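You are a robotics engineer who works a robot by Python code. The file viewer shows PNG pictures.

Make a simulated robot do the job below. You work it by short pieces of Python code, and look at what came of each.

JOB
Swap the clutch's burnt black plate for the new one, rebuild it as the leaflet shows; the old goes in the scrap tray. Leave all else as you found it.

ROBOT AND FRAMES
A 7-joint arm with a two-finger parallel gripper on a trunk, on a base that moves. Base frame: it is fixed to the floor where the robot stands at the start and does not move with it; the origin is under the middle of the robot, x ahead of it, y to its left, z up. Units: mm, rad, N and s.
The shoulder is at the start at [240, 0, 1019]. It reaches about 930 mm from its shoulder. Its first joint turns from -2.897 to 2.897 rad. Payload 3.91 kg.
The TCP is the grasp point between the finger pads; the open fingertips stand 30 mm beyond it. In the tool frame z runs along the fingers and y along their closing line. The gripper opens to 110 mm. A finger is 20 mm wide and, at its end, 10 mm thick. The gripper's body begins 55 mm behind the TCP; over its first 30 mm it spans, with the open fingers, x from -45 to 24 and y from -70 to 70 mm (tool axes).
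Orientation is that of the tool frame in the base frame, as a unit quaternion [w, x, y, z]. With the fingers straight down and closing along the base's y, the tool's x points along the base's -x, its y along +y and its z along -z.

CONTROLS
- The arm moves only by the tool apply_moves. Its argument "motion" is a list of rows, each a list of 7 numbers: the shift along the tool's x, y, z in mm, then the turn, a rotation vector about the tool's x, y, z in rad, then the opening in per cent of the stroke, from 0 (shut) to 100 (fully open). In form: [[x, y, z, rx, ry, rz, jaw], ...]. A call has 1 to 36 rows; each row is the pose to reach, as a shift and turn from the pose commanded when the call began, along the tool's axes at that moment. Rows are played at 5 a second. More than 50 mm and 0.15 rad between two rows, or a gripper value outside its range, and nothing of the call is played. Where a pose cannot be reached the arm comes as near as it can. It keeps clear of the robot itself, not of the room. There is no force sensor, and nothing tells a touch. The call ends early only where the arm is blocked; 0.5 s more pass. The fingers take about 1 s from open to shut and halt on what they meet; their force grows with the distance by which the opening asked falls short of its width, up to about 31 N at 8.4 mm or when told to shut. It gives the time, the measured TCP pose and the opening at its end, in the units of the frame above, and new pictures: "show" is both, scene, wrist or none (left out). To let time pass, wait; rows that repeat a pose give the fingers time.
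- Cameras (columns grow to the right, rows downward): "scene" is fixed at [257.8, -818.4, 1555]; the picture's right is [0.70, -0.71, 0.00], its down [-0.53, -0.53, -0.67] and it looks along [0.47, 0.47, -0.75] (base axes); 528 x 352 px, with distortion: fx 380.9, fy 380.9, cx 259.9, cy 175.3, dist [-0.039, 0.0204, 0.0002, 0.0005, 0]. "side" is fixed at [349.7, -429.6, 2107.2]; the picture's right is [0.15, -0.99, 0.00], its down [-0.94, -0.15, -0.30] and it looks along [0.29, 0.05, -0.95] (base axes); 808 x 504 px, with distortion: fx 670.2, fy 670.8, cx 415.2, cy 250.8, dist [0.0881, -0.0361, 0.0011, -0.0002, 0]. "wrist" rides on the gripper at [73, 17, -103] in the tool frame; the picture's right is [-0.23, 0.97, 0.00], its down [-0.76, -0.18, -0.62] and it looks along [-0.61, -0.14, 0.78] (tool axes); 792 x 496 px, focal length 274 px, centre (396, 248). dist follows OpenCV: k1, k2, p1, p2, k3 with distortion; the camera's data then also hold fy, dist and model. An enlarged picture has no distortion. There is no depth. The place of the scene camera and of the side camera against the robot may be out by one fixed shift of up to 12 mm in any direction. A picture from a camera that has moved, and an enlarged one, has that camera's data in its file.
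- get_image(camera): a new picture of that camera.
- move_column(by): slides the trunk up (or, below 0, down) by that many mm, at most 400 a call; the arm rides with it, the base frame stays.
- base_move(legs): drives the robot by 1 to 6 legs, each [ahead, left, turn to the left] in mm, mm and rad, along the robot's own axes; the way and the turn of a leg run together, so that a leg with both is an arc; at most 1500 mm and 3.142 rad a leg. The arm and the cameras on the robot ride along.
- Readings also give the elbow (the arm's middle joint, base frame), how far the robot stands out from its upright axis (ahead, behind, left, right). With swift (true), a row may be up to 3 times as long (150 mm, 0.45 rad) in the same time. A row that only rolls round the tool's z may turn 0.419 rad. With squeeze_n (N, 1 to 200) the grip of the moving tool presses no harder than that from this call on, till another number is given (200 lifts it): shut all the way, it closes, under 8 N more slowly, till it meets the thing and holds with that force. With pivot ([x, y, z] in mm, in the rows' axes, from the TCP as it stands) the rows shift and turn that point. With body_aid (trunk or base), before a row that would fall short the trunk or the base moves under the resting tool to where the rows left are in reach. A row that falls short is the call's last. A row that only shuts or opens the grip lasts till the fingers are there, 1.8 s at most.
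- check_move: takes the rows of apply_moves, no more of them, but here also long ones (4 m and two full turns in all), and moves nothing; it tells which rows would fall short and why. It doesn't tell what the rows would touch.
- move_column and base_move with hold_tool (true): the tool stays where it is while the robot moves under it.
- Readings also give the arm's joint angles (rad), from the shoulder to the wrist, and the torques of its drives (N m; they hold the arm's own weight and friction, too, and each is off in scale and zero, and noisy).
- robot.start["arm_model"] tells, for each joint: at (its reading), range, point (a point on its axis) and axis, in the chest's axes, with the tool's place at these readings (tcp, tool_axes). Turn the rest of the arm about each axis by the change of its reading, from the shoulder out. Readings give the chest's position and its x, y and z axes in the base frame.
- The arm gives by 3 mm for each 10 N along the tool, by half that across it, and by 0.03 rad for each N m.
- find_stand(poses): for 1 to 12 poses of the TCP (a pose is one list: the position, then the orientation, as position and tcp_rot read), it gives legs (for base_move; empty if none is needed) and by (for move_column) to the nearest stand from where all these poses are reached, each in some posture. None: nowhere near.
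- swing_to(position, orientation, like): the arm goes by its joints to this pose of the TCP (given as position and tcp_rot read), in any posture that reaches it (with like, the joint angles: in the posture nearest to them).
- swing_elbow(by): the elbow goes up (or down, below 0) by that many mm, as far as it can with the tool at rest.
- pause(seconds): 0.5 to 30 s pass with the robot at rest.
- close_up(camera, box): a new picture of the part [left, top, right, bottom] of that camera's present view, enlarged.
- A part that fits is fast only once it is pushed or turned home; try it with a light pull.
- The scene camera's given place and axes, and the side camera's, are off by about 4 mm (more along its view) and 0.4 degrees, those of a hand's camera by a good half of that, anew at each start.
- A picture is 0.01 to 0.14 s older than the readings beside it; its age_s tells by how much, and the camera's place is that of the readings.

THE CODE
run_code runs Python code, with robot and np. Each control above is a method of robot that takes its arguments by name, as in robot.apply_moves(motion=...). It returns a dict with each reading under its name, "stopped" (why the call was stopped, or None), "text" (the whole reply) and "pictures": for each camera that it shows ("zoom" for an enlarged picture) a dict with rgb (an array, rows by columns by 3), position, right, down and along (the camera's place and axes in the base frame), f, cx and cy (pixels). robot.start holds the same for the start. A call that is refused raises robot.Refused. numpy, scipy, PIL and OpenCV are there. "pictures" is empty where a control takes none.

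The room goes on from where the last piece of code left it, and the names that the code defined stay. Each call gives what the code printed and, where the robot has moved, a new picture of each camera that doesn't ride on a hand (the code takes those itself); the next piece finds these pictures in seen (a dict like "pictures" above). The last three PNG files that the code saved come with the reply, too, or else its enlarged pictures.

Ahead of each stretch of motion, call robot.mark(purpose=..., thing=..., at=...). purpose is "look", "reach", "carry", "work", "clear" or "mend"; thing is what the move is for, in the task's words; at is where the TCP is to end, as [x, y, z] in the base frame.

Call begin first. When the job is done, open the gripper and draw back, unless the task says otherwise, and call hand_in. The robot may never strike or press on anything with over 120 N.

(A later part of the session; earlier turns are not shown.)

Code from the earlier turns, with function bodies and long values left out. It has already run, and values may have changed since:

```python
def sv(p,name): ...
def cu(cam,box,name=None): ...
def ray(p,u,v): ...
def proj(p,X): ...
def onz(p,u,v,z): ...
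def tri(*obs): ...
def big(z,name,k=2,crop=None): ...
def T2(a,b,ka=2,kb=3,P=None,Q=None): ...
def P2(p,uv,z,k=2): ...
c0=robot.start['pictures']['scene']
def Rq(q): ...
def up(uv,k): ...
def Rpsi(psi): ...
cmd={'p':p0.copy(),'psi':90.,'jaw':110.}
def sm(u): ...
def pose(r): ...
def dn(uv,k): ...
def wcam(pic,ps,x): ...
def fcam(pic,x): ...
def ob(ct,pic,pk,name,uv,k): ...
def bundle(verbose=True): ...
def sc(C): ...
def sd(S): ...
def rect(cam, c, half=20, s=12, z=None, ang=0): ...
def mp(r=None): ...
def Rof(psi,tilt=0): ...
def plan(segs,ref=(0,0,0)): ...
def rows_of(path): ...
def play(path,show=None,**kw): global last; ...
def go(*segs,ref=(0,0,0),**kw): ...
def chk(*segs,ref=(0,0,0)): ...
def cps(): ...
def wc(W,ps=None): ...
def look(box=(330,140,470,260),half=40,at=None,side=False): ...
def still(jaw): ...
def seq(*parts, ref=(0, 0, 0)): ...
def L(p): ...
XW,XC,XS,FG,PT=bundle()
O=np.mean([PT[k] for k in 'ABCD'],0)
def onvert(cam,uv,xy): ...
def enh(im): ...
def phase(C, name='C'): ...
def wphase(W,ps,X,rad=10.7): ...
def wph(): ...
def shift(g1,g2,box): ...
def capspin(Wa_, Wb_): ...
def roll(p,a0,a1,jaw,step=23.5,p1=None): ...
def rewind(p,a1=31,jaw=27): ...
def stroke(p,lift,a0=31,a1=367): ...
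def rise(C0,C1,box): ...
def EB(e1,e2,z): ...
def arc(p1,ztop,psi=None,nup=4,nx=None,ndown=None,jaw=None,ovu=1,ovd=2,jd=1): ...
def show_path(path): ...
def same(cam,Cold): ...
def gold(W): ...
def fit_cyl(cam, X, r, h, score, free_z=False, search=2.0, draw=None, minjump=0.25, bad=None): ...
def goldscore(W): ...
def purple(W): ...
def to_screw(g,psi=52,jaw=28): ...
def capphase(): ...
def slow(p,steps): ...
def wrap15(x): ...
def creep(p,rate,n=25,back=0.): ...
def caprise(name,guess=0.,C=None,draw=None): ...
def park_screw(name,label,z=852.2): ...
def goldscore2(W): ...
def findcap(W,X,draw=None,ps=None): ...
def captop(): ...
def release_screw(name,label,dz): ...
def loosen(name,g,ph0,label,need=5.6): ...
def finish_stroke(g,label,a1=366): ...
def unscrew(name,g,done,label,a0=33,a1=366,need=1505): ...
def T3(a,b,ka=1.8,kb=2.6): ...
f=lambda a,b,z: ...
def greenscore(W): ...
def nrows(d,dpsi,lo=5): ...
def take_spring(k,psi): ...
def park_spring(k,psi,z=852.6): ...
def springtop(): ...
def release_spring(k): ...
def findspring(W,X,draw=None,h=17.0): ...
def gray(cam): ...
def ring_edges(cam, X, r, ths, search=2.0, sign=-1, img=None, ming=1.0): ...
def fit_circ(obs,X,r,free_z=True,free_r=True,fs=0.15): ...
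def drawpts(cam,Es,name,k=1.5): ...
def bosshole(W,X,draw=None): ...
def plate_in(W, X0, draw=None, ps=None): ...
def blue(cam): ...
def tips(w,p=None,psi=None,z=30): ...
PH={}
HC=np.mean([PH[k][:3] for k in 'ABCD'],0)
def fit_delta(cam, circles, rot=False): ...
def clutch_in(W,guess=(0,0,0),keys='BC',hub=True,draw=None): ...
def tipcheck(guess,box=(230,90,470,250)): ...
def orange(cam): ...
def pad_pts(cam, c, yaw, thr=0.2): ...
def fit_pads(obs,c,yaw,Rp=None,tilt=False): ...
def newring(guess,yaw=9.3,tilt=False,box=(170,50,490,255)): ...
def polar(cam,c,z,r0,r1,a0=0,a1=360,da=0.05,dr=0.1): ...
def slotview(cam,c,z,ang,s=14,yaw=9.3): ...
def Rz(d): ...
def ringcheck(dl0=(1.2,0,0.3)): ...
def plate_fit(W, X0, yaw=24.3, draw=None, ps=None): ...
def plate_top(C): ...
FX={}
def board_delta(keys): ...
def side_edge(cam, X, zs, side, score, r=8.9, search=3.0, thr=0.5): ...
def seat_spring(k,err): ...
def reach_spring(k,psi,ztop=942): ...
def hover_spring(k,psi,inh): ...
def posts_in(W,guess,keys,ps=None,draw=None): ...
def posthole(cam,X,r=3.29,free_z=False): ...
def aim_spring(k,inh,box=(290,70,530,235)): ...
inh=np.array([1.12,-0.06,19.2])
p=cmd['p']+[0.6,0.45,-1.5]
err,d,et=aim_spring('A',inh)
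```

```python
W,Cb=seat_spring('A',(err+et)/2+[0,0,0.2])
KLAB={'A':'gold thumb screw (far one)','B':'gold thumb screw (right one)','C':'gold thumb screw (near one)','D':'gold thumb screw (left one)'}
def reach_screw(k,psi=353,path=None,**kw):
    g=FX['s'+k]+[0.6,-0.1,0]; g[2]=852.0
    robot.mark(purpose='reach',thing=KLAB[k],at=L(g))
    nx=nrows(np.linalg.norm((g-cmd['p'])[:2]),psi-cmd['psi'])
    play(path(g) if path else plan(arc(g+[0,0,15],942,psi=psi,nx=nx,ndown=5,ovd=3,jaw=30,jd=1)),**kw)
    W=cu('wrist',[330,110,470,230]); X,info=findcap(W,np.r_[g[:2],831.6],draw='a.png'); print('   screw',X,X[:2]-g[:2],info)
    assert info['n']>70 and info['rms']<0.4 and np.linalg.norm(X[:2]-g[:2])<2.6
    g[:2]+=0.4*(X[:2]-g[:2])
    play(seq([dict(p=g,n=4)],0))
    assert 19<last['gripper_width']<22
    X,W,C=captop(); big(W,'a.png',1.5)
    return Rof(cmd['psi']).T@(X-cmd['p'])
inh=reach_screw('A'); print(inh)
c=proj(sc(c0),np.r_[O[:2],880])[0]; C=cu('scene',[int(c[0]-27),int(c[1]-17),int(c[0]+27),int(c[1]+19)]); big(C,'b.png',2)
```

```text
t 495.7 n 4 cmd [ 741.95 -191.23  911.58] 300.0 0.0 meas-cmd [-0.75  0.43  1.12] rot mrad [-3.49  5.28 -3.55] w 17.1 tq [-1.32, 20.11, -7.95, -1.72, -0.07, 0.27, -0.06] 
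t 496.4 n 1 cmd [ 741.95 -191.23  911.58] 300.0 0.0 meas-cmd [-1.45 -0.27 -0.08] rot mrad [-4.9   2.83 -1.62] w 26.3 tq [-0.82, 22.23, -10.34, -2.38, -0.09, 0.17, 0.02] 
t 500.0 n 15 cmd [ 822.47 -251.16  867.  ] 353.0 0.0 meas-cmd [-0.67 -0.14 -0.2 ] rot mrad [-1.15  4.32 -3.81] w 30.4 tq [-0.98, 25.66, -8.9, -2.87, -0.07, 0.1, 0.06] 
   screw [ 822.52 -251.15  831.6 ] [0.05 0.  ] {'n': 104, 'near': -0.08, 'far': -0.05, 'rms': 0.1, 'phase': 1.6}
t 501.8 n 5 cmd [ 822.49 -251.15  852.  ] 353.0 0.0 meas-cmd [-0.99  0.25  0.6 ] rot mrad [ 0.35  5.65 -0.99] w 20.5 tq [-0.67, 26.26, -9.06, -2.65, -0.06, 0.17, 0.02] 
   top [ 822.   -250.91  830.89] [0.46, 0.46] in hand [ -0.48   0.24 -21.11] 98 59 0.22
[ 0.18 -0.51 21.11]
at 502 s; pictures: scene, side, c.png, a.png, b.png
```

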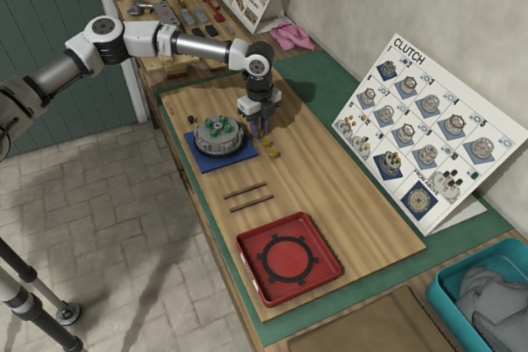

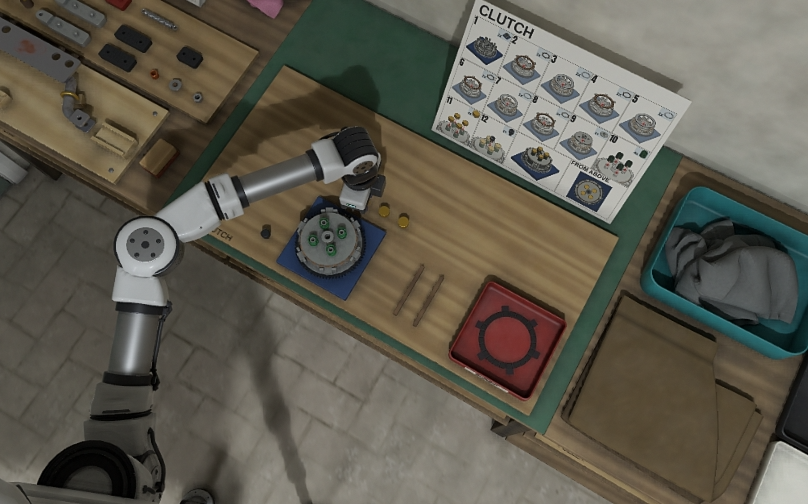

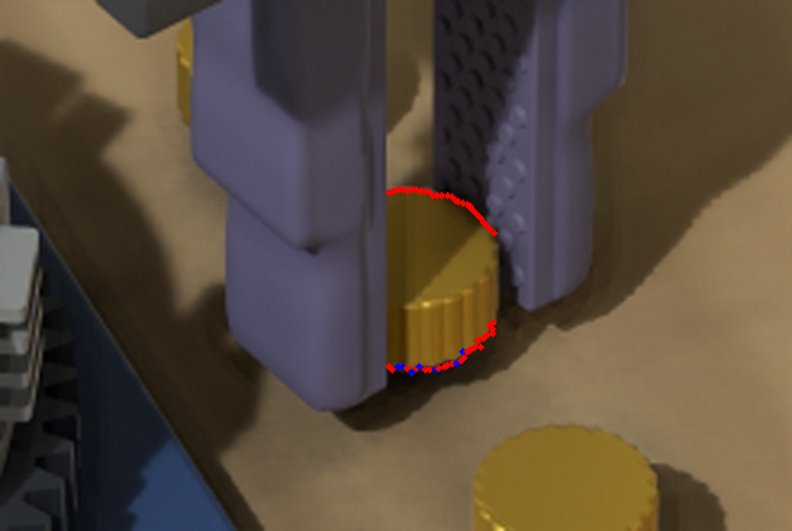

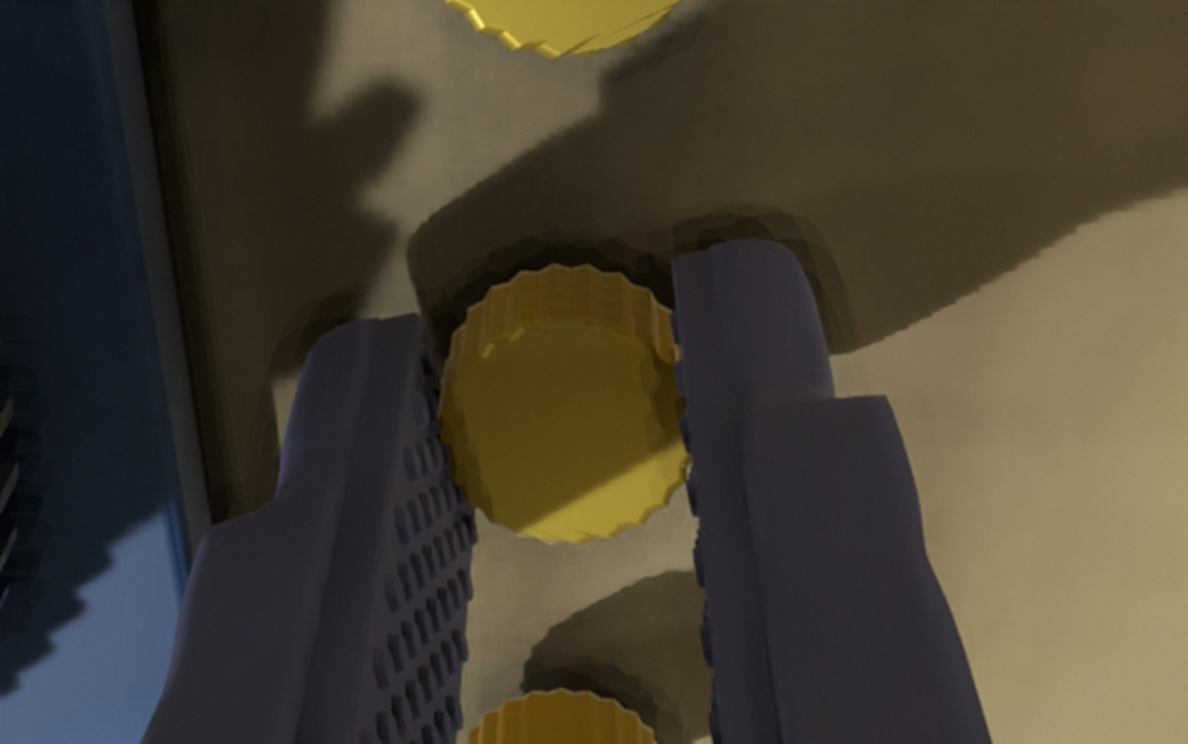

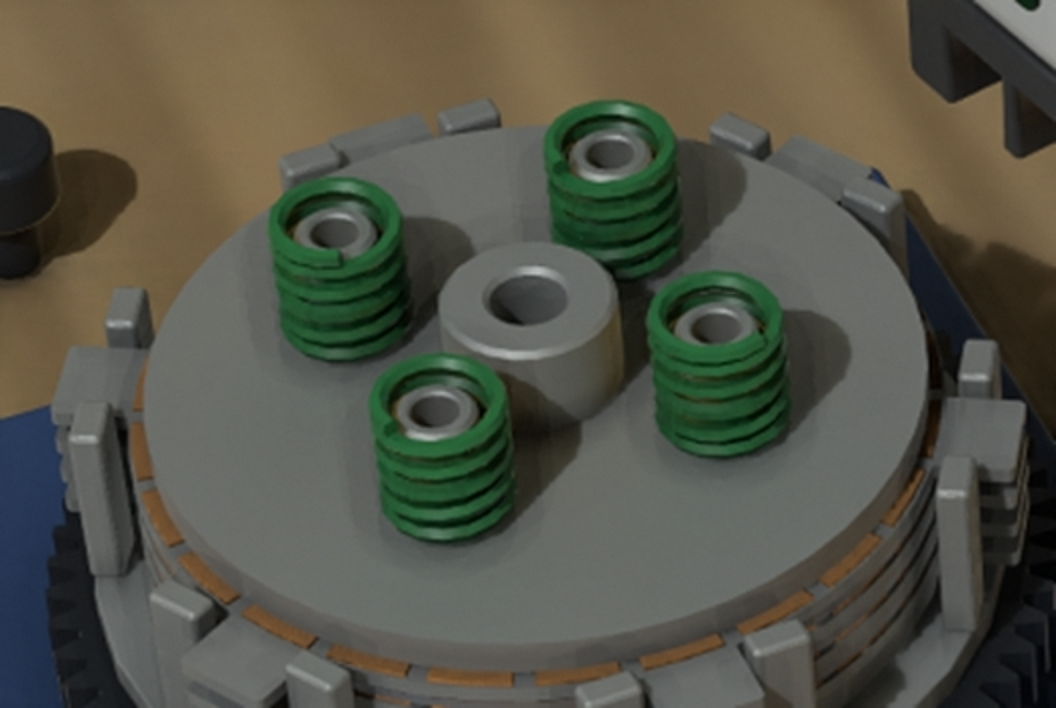

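```python
def aim_screw(k,inh,box=(290,70,530,235)):
    W=cu('wrist',list(box)); d,a=posts_in(W,np.array([1.2,0,0.5]),[q for q in 'ABCD' if q!=k and q not in DONE],draw='a.png')
    Wz=cu('wrist',[330,140,470,260]); X,info=findcap(Wz,cmd['p']+Rof(cmd['psi'])@inh,draw='c.png')
    post=HC+Rz(a)@(PH[k][:3]-HC)+d; err=X-post
    c=proj(sc(c0),X+[0,0,-10])[0]; C=cu('scene',[int(c[0]-15),int(c[1]-10),int(c[0]+15),int(c[1]+10)])
    print('   head in tool',Rof(cmd['psi']).T@(X-cmd['p']),info,'\n   head minus post',err[:2],'rise %.1f'%(err[2]+PH[k][2]-903.8))
    Xc,ic=fit_cyl(sc(C),X-d,10.65,10,goldscore2(C),bad=purple(C),draw='b.png',search=1.6); print('   scene camera: head minus post',(Xc-PH[k][:3])[:2],ic)
    cw=dict(wc(Wz)); uv=proj(cw,X)[0]; cw['position']=cw['position']-(post-PH[k][:3])
    T,e=tri((cw,*uv),(sc(C),*proj(sc(C),Xc)[0])); et=T-PH[k][:3]; print('   both: head minus post',et[:2],'rise %.1f'%(T[2]-903.8),e,'in tool',Rof(cmd['psi']).T@(et+post-cmd['p']))
    return err,d,et
DONE=[]
def hover_screw(k,inh,psi=366):
    R=Rof(psi); seat=np.r_[PH[k][:2],903.8]+np.array([1.2,0.1,0.4])-R@inh
    robot.mark(purpose='carry',thing=KLAB[k],at=L(seat+[0,0,4]))
    nx=nrows(np.linalg.norm((seat-cmd['p'])[:2]),psi-cmd['psi'],lo=6)
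    zt=953 if DONE else 946
    play(plan([dict(p=np.r_[cmd['p'][:2],zt],n=5),dict(p=np.r_[seat[:2],zt],psi=psi,n=nx,ov=2),dict(p=seat+[0,0,10.5],n=3,ov=1 if DONE else 2),dict(p=seat+[0,0,7.5],n=3,ov=1)]))
    return aim_screw(k,inh)
inh=np.array([0.3,-0.1,20.8])
err,d,et=hover_screw('A',inh)
```

```text
t 504.5 n 12 cmd [ 742.78 -191.18  932.5 ] 366.0 0.0 meas-cmd [-1.88 -0.12 -0.2 ] rot mrad [ 2.83  0.15 -2.83] w 20.5 tq [-0.45, 21.17, -9.42, -3.35, 0.02, 0.12, -0.01] 
   posts D+rim [1.51 0.49 0.67] 0.88 0.031
   head in tool [-0.03 -0.12 20.8 ] {'n': 90, 'near': -0.15, 'far': -0.1, 'rms': 0.15, 'phase': -0.4} 
   head minus post [-0.11 -1.11] rise 7.2
   scene camera: head minus post [0.17 0.51] {'n': 56, 'near': -0.11, 'far': -0.04, 'rms': 0.18, 'phase': 0.3}
   both: head minus post [-0.27 -0.45] rise 8.1 [0.26, 0.26] in tool [ 0.64 -0.21 19.94]
at 505 s; pictures: scene, side, a.png, c.png, b.png
```

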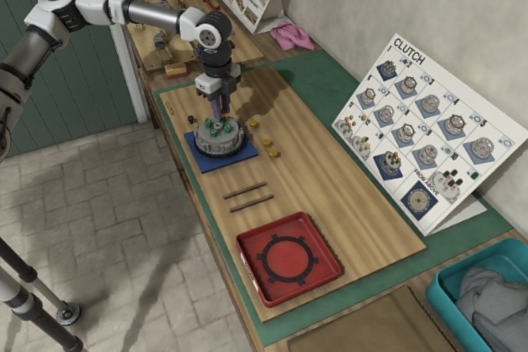

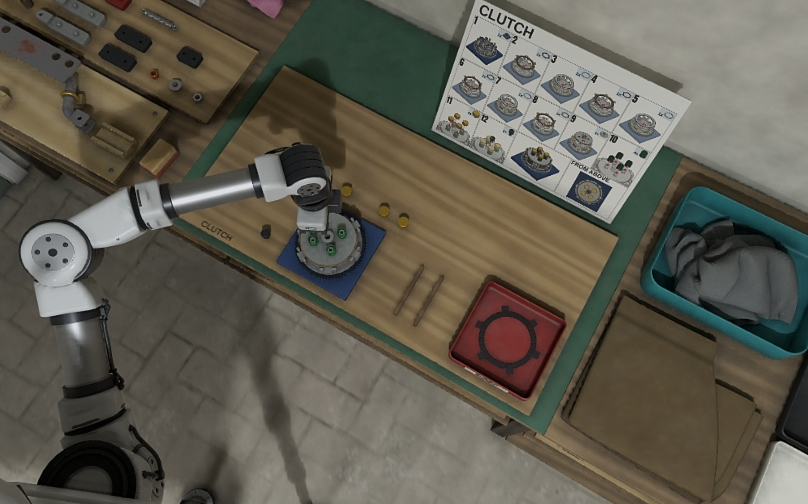

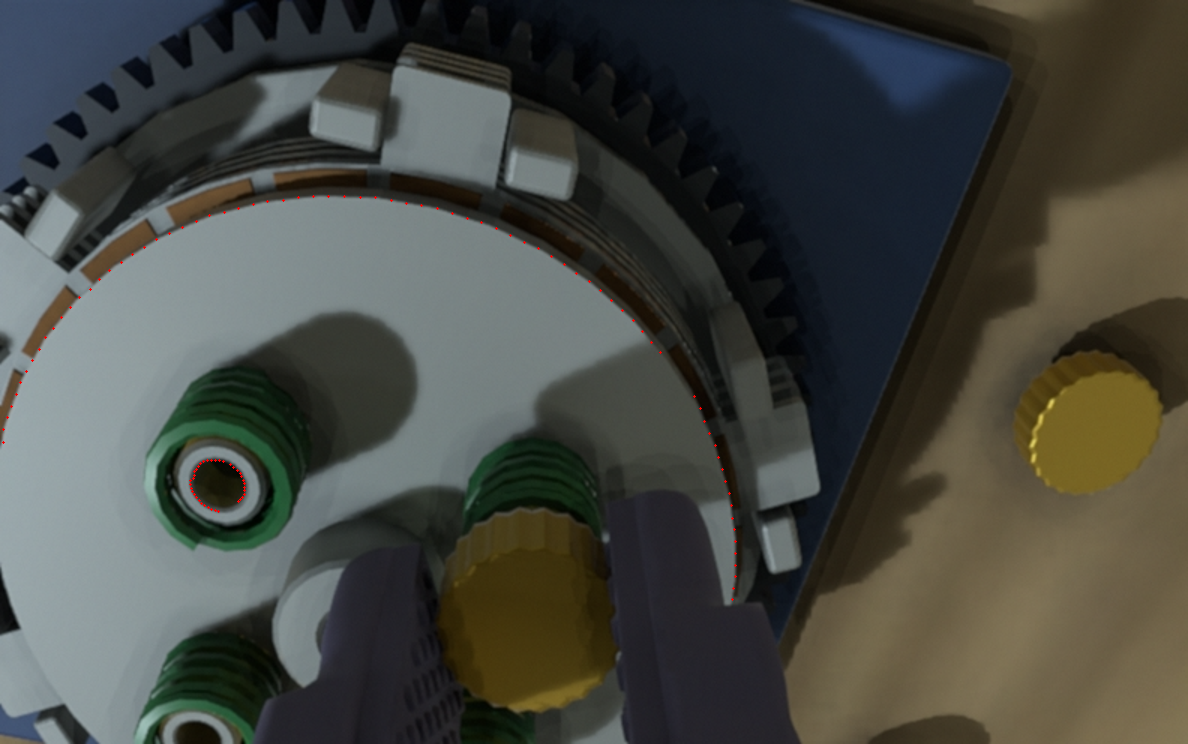

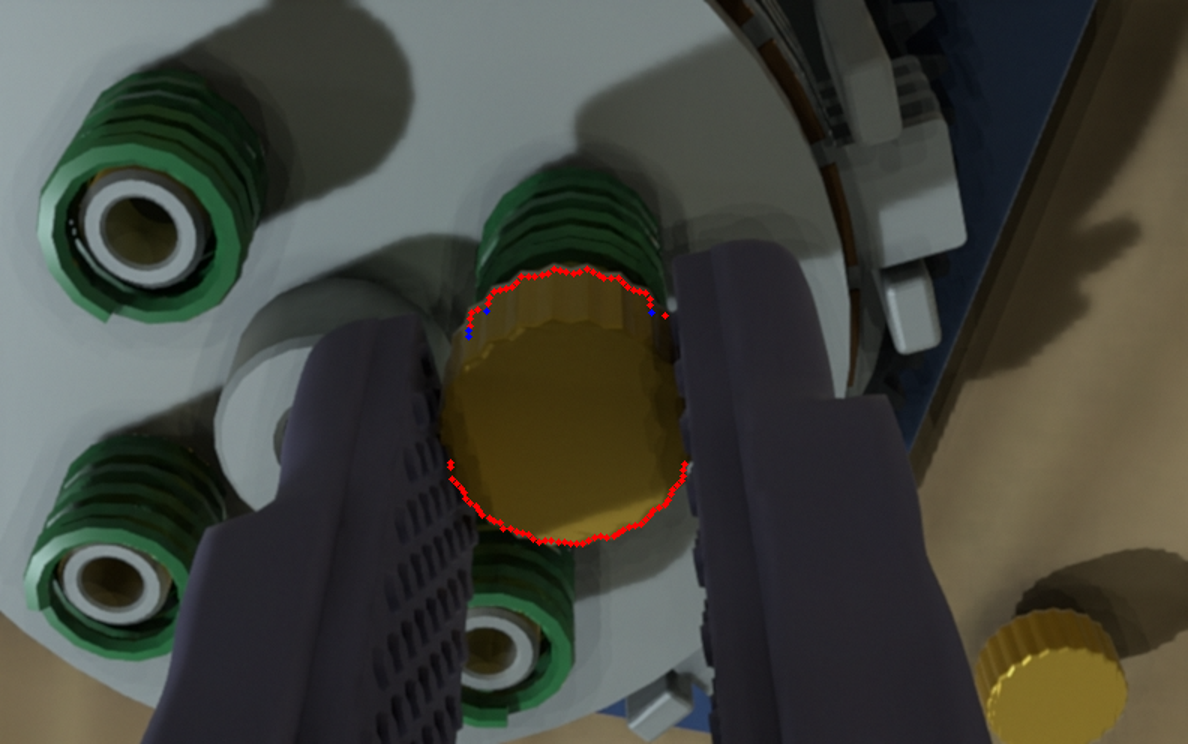

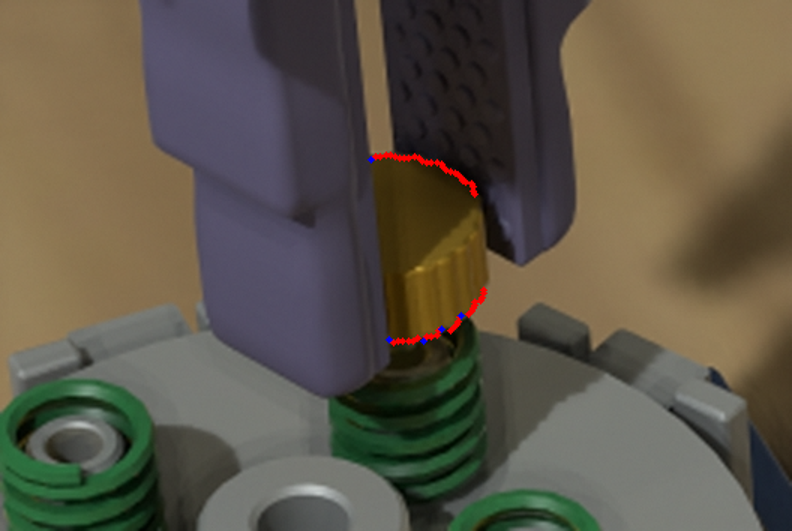

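```python
inh=np.array([0.45,-0.1,20.2])
p=cmd['p']+[0.25,0.35,-0.8]
go(dict(p=p,n=2),dict(p=p+[0,0,-4.7],n=4,ov=1))
err,d,et=aim_screw('A',inh); print(caprise('A',4))
```

```text
t 505.6 n 5 cmd [ 743.03 -190.83  927.  ] 366.0 0.0 meas-cmd [-1.53 -0.07  2.5 ] rot mrad [ 2.83  0.15 -2.83] w 20.5 tq [-0.26, 19.83, -7.87, -2.05, -0.19, -0.06, -0.04] 
   posts D+rim [ 1.57  0.61 -1.2 ] 0.91 0.036
   head in tool [ 0.37 -0.04 20.2 ] {'n': 89, 'near': -0.2, 'far': -0.2, 'rms': 0.2, 'phase': -0.5} 
   head minus post [ 0.11 -0.49] rise 4.2
   scene camera: head minus post [-0.27  0.05] {'n': 52, 'near': -0.11, 'far': -0.07, 'rms': 0.19, 'phase': -0.3}
   both: head minus post [-0.13 -0.22] rise 4.4 [0.3, 0.3] in tool [ 0.66 -0.26 20.04]
(3.96, 41, 0.15)
at 506 s; pictures: scene, side, a.png, c.png, b.png
```

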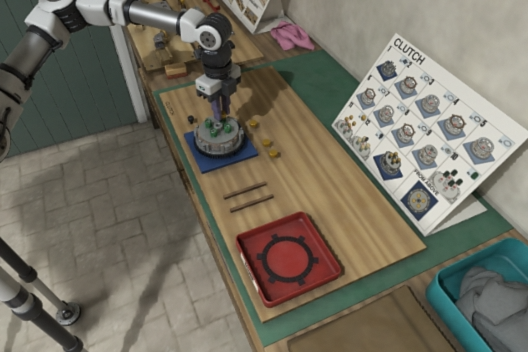

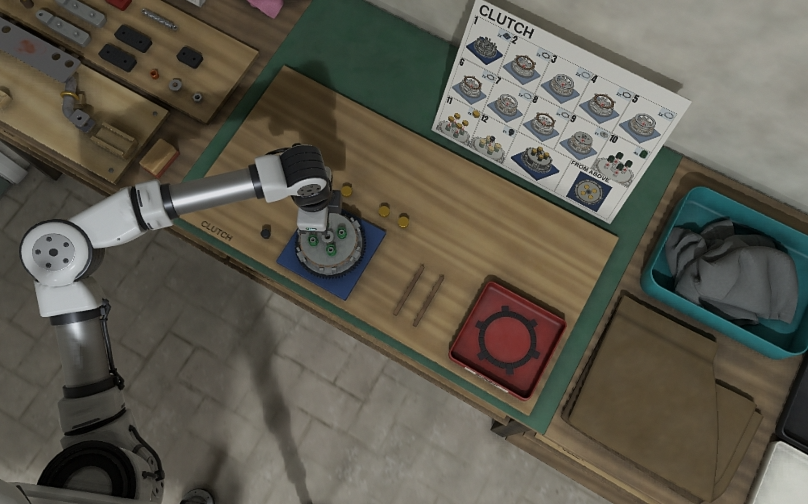

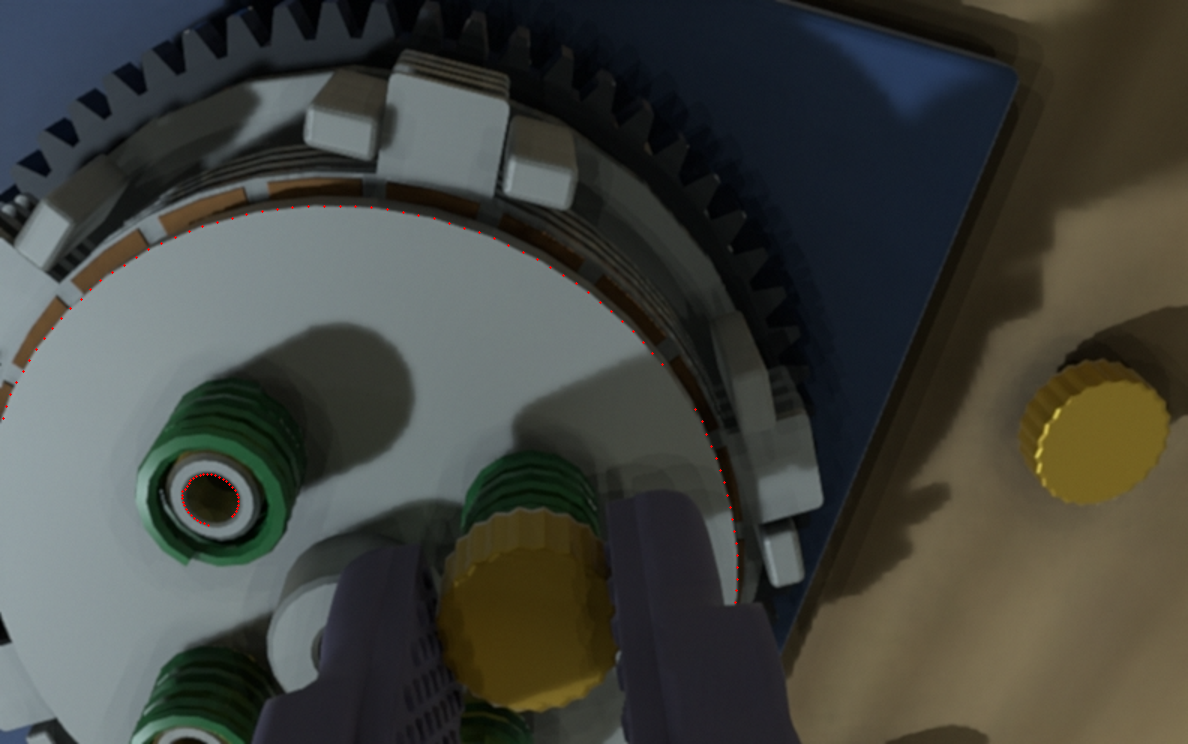

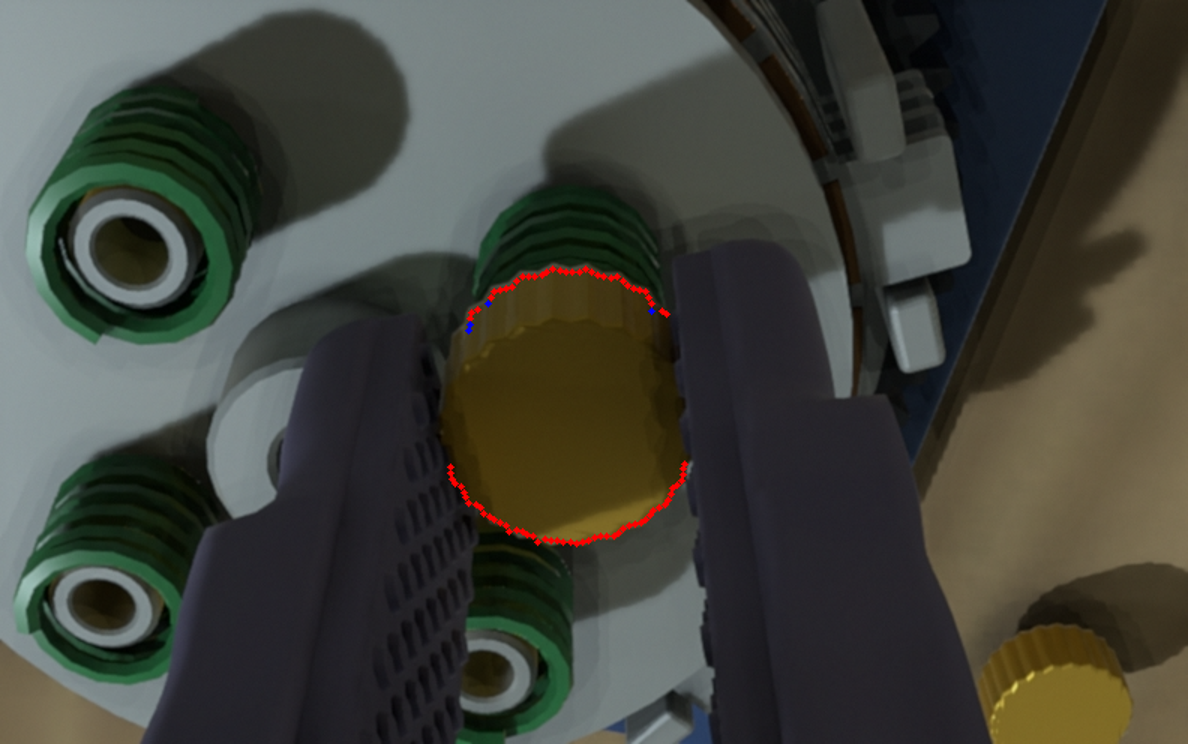

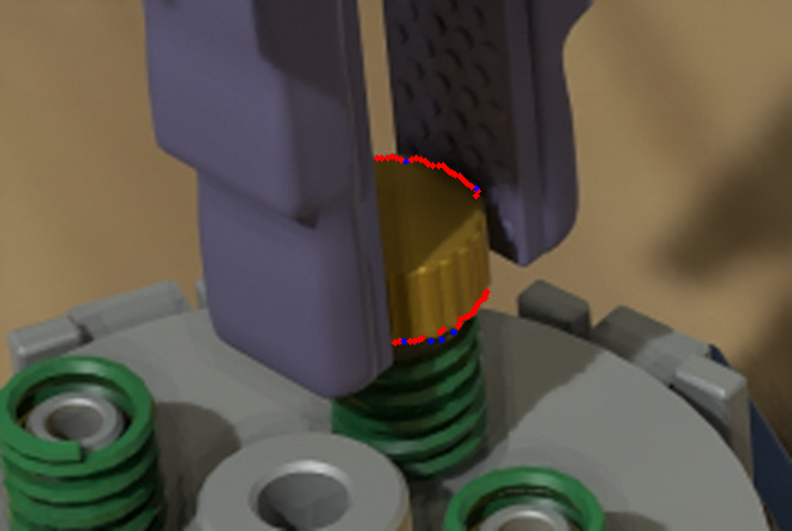

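```python
robot.mark(purpose='work',thing=KLAB['A'],at=L(cmd['p']))
play(roll(cmd['p'],366,33,0))
err,d,et=aim_screw('A',inh)
```

```text
t 509.3 n 16 cmd [ 743.03 -190.83  927.  ] 33.0 0 meas-cmd [-2.03  0.53  0.5 ] rot mrad [ 0.    0.   -4.02] w 20.5 tq [-0.76, 20.47, -9.25, -0.62, -0.16, 0.41, 0.05] 
   posts CD [ 1.16  0.24 -0.47] 0.33 0.083
   head in tool [ 0.5  -0.03 20.2 ] {'n': 91, 'near': -0.31, 'far': -0.2, 'rms': 0.24, 'phase': -2.8} 
   head minus post [0.2  0.17] rise 3.5
   scene camera: head minus post [-0.19 -0.02] {'n': 27, 'near': -0.05, 'far': -0.05, 'rms': 0.15, 'phase': -2.5}
   both: head minus post [0.09 0.14] rise 3.3 [0.15, 0.15] in tool [ 0.53 -0.13 20.4 ]
at 509 s; pictures: scene, side, a.png, c.png, b.png
```

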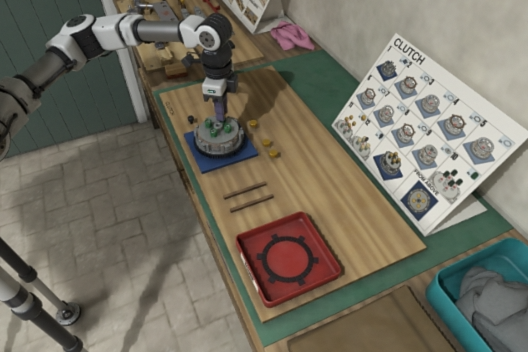

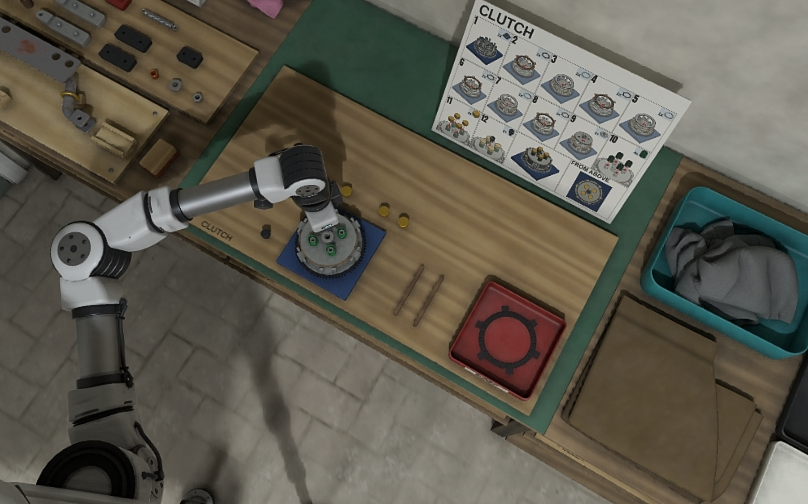

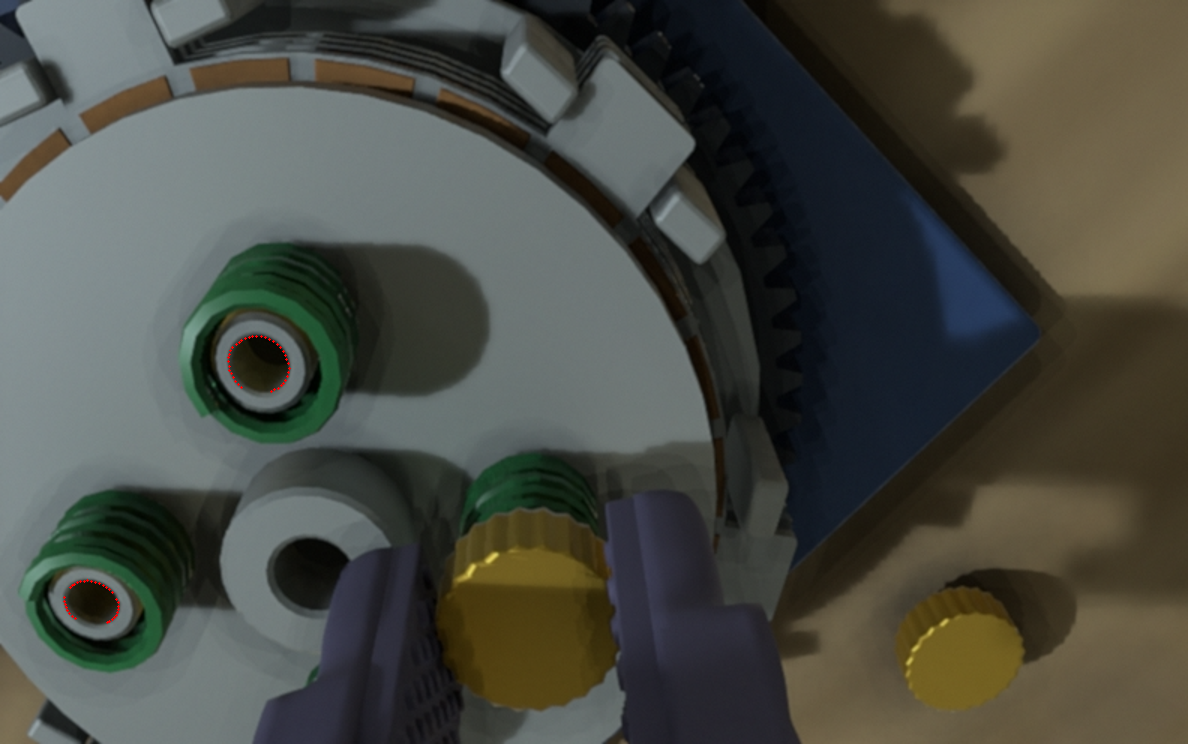

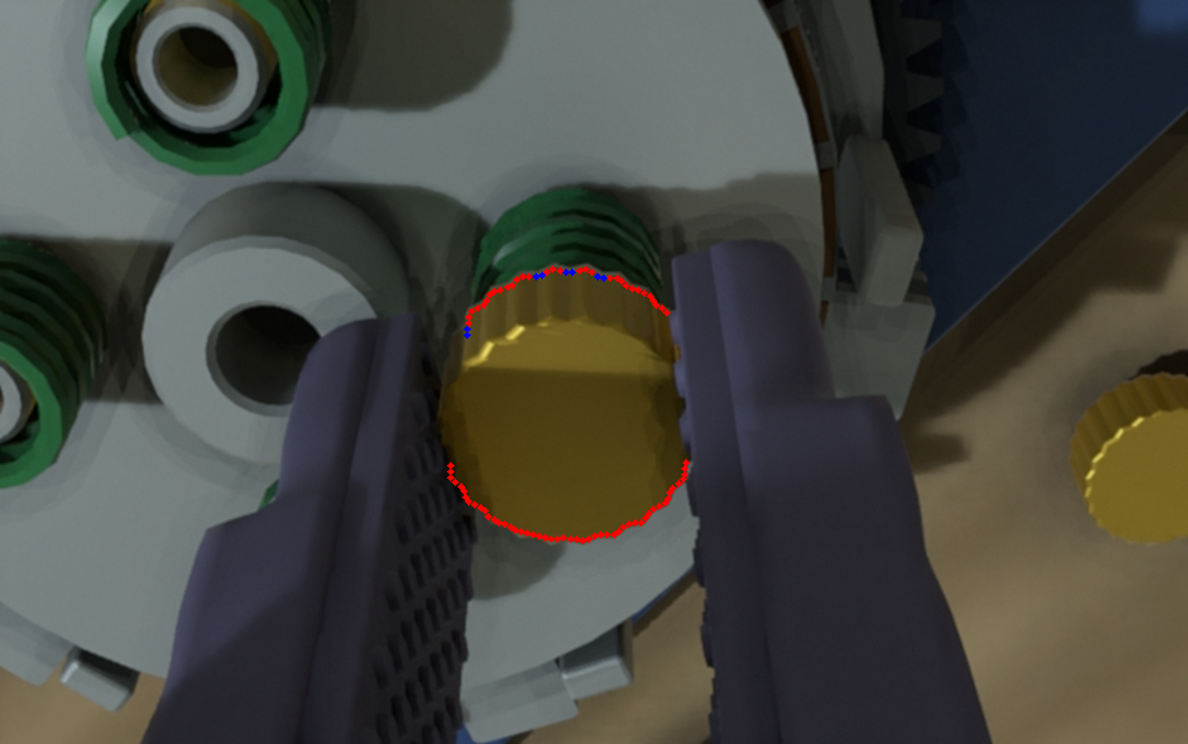

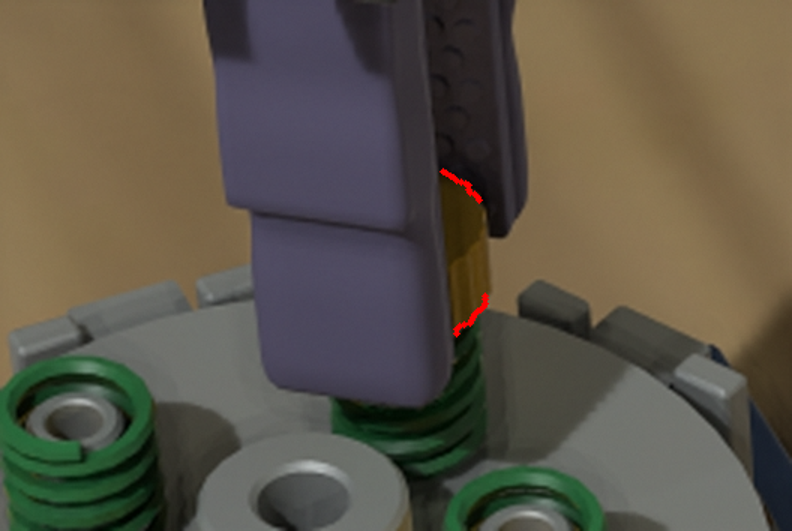

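```python
def turn_in(k,z,a1=33,lift=-0.9,a0=363):
    p=np.r_[AX[k],z]
    path=rewind(p,a0); save=dict(cmd)
    path+=stroke(p,lift,a0,a1)
    assert len(path)<=36,len(path)
    play(path)
def headrise(k,guess):
    c=proj(sc(c0),PT[k])[0]; C=cu('scene',[int(c[0]-15),int(c[1]-10),int(c[0]+15),int(c[1]+10)])
    X0=np.r_[PH[k][:2],903.8]; cam=sc(C); X,info=fit_cyl(cam,X0+[0,0,guess],10.65,10,goldscore2(C),bad=purple(C),draw='b.png',search=1.6)
    uv=proj(cam,X)[0]; r=onvert(cam,uv,X0); print('   rise %.2f'%(r[2]-903.8),'side %.2f'%np.linalg.norm((r-X0)[:2]),info); return r[2]-903.8
AX={'A':np.array([742.3,-190.8])}
headrise('A',3.3)
turn_in('A',927.3)
headrise('A',2.4); print(capphase())
```

```text
rise 3.32 side 0.16 {'n': 27, 'near': -0.03, 'far': -0.03, 'rms': 0.16, 'phase': -3.3}
t 517.8 n 34 cmd [ 742.3 -190.8  926.4] 33.0 0 meas-cmd [-1.2  0.2  0.5] rot mrad [ 1.76 -0.95  0.45] w 20.5 tq [-1.18, 20.74, -9.13, -1.05, -0.04, 0.49, 0.07] 
   rise 2.42 side 0.20 {'n': 27, 'near': -0.04, 'far': -0.0, 'rms': 0.15, 'phase': -3.0}
(-3.2, array([ -0.04,  -0.18, -20.3 ]), 87)
at 518 s; pictures: scene, side, b.png
```

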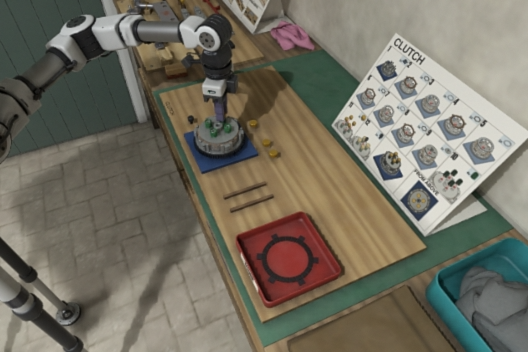

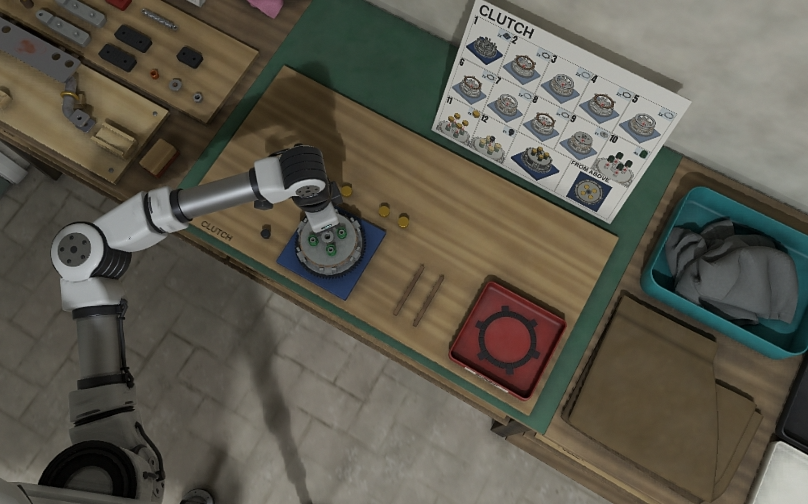

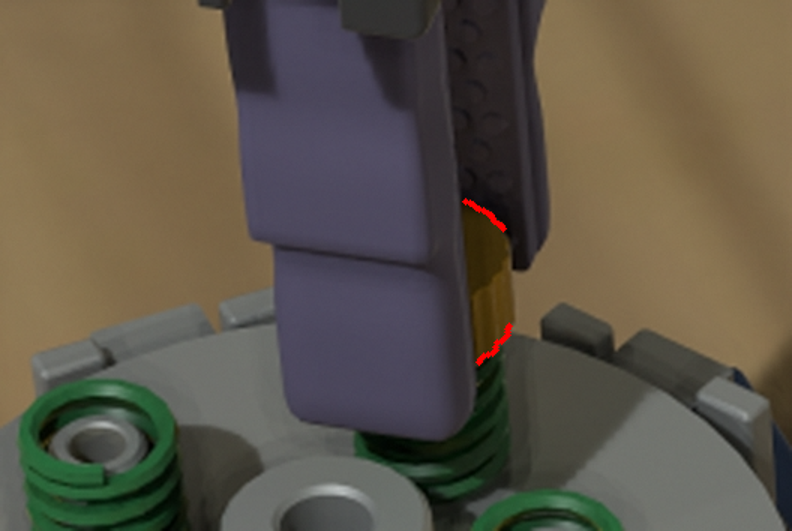

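```python
turn_in('A',926.4); headrise('A',1.5); print(capphase())
turn_in('A',925.5); headrise('A',0.6); print(capphase())
cu('wrist',[330,140,470,260],'a.png');
```

```text
t 526.0 n 34 cmd [ 742.3 -190.8  925.5] 33.0 0 meas-cmd [-0.6  0.4 -0.2] rot mrad [ 0.8  -2.71 -8.48] w 20.5 tq [-1.81, 21.58, -9.93, -0.5, -0.25, 1.11, 0.08] 
   rise 1.57 side 0.17 {'n': 25, 'near': 0.01, 'far': 0.02, 'rms': 0.16, 'phase': -3.4}
(-3.4, array([ -0.32,   0.19, -20.3 ]), 91)
t 534.5 n 34 cmd [ 742.3 -190.8  924.6] 33.0 0 meas-cmd [0.  0.3 0.6] rot mrad [-1.91 -3.51 -1.3 ] w 20.5 tq [-2.35, 21.6, -10.08, 0.08, -0.38, 1.22, 0.22] 
   rise 0.66 side 0.19 {'n': 22, 'near': -0.08, 'far': 0.01, 'rms': 0.1, 'phase': -2.3}
(-3.4, array([ -0.42,   0.35, -20.3 ]), 95)
at 535 s; pictures: scene, side, b.png, a.png
```

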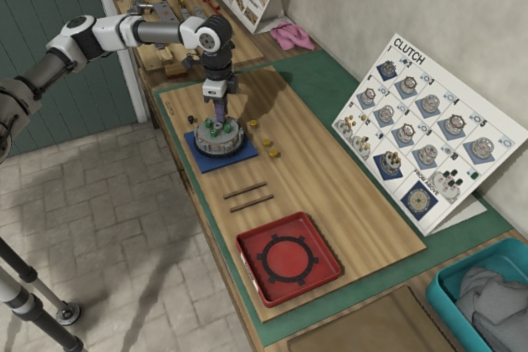

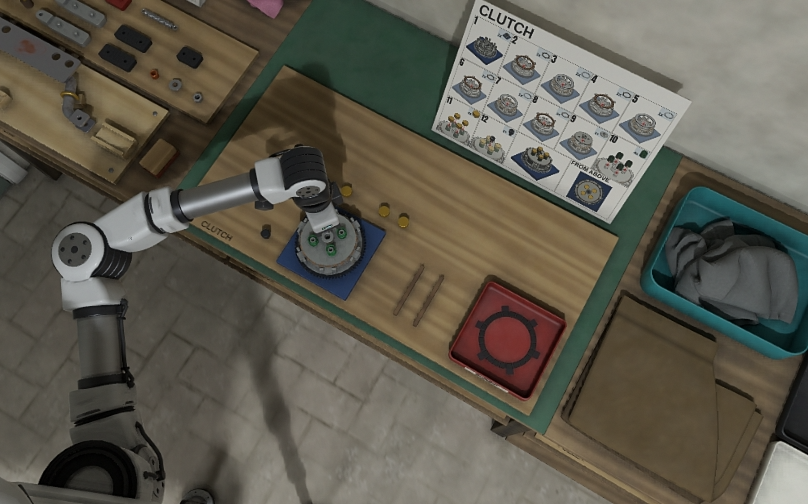

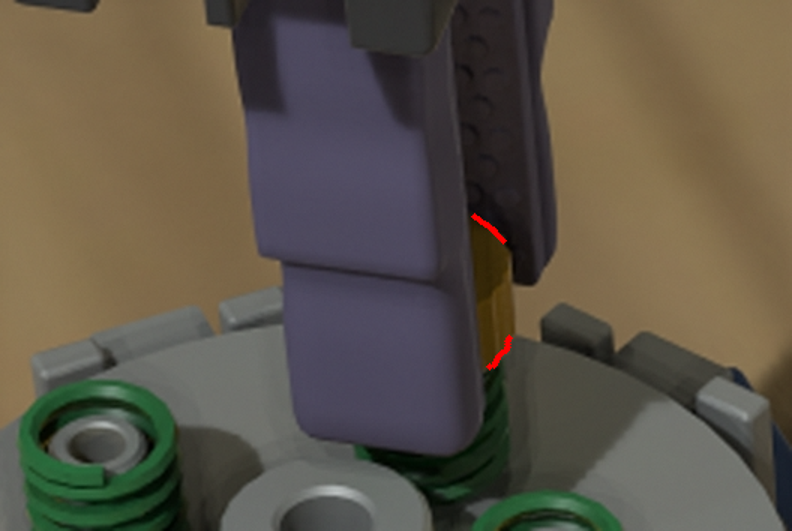

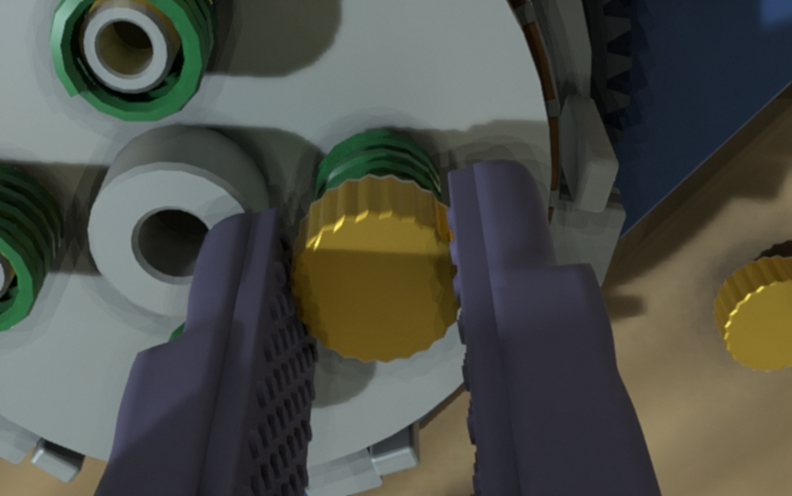

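```python
turn_in('A',924.8,a1=133,lift=-0.2,a0=213)
TS=dict(psi=213,ph=-3.4,turn=0.,slip=0.)
def track(maxslip=None):
    ph=capphase()[0]; dh=TS['psi']-cmd['psi']          # hand's turn, clockwise
    s=wrap15(dh-(TS['ph']-ph))                          # slip since the last look
    if s<-3: s+=15
    TS.update(psi=cmd['psi'],ph=ph,turn=TS['turn']+dh-s,slip=TS['slip']+s)
    print('   hand %.0f screw turn %.1f slip %.1f (+%.1f) tq7 %.2f w %.1f'%(cmd['psi'],TS['turn'],TS['slip'],s,last['joint torques'][6],last['gripper_width'])); return s
track()
for i in range(5):
    slow(cmd['p'],[-3,-4,-3]); s=track()
    if TS['slip']>6: break
headrise('A',0.3)
```

```text
t 539.8 n 18 cmd [ 742.3 -190.8  924.6] 133.0 0 meas-cmd [-0.4  0.2 -1.3] rot mrad [-0.39 -4.46  5.69] w 20.5 tq [0.86, 21.27, -10.75, -0.7, -0.38, 0.15, 0.27] 
   hand 133 screw turn 75.5 slip 4.5 (+4.5) tq7 0.27 w 20.5
t 540.6 n 3 cmd [ 742.3 -190.8  924.6] 123.0 0 meas-cmd [-0.9  0.  -1.3] rot mrad [-2.7  -4.97  8.1 ] w 19.9 tq [-0.24, 21.7, -10.32, -1.66, -0.05, 0.34, 0.31] 
   hand 123 screw turn 76.5 slip 13.5 (+9.0) tq7 0.31 w 19.9
   rise 0.26 side 0.31 {'n': 79, 'near': -0.17, 'far': -0.12, 'rms': 0.18, 'phase': -5.4}
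at 541 s; pictures: scene, side, b.png
```

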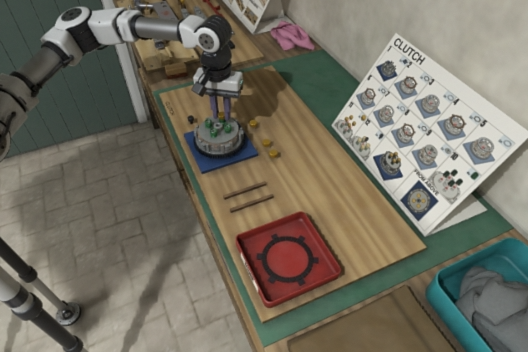

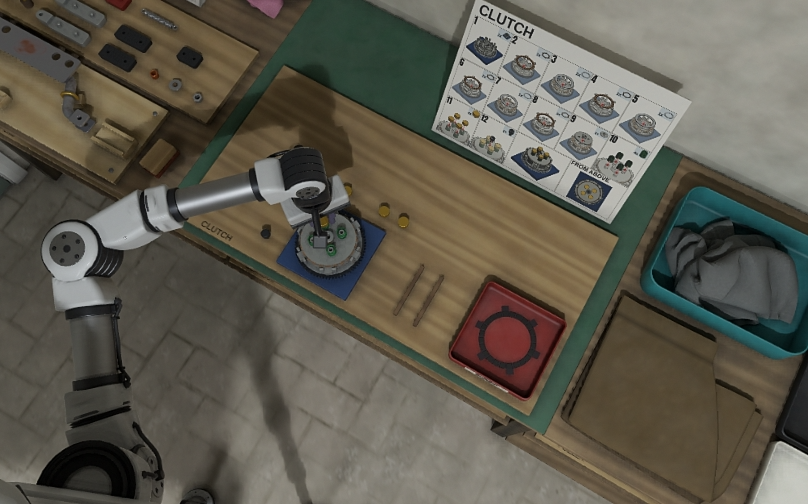

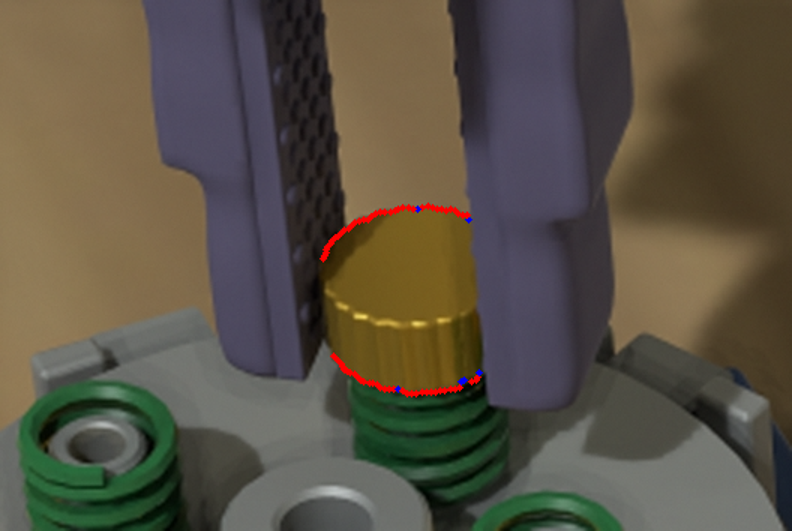

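```python
import os,glob
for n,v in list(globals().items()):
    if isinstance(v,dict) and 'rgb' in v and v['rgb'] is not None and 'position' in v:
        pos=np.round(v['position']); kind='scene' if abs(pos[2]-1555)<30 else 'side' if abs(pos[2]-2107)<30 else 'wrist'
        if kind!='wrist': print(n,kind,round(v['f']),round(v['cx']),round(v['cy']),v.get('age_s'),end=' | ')
print(); print(os.getcwd()); fs=sorted(glob.glob('*'),key=os.path.getmtime); print(len(fs),fs[:60])
print(caprise('A',0.3))
```

```text
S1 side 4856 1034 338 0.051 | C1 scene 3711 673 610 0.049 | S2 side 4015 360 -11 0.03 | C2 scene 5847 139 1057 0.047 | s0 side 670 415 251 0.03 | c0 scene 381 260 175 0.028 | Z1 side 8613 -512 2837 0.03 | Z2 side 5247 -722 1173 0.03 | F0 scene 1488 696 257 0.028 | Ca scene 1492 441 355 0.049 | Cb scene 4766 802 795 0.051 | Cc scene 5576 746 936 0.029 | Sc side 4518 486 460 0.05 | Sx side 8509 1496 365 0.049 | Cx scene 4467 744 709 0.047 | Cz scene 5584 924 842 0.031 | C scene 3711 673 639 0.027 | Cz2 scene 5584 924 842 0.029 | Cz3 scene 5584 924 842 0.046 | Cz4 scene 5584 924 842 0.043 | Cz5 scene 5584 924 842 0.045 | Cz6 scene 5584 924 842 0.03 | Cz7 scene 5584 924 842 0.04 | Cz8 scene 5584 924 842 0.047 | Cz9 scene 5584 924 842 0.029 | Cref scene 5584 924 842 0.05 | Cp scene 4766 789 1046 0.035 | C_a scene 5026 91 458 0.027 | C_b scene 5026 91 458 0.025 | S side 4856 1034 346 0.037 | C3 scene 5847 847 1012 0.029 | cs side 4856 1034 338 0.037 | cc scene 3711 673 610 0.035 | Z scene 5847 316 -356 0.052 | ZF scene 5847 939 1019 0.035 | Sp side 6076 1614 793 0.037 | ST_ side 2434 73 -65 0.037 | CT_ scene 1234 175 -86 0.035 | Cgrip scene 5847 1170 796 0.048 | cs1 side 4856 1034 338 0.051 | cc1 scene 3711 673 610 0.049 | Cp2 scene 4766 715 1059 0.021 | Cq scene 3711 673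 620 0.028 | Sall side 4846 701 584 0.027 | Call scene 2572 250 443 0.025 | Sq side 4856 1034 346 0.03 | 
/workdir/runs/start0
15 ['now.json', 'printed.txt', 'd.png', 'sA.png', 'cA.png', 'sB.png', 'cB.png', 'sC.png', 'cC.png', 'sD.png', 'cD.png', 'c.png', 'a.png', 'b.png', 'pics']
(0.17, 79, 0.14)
at 541 s; pictures: 667_zoom.png
```

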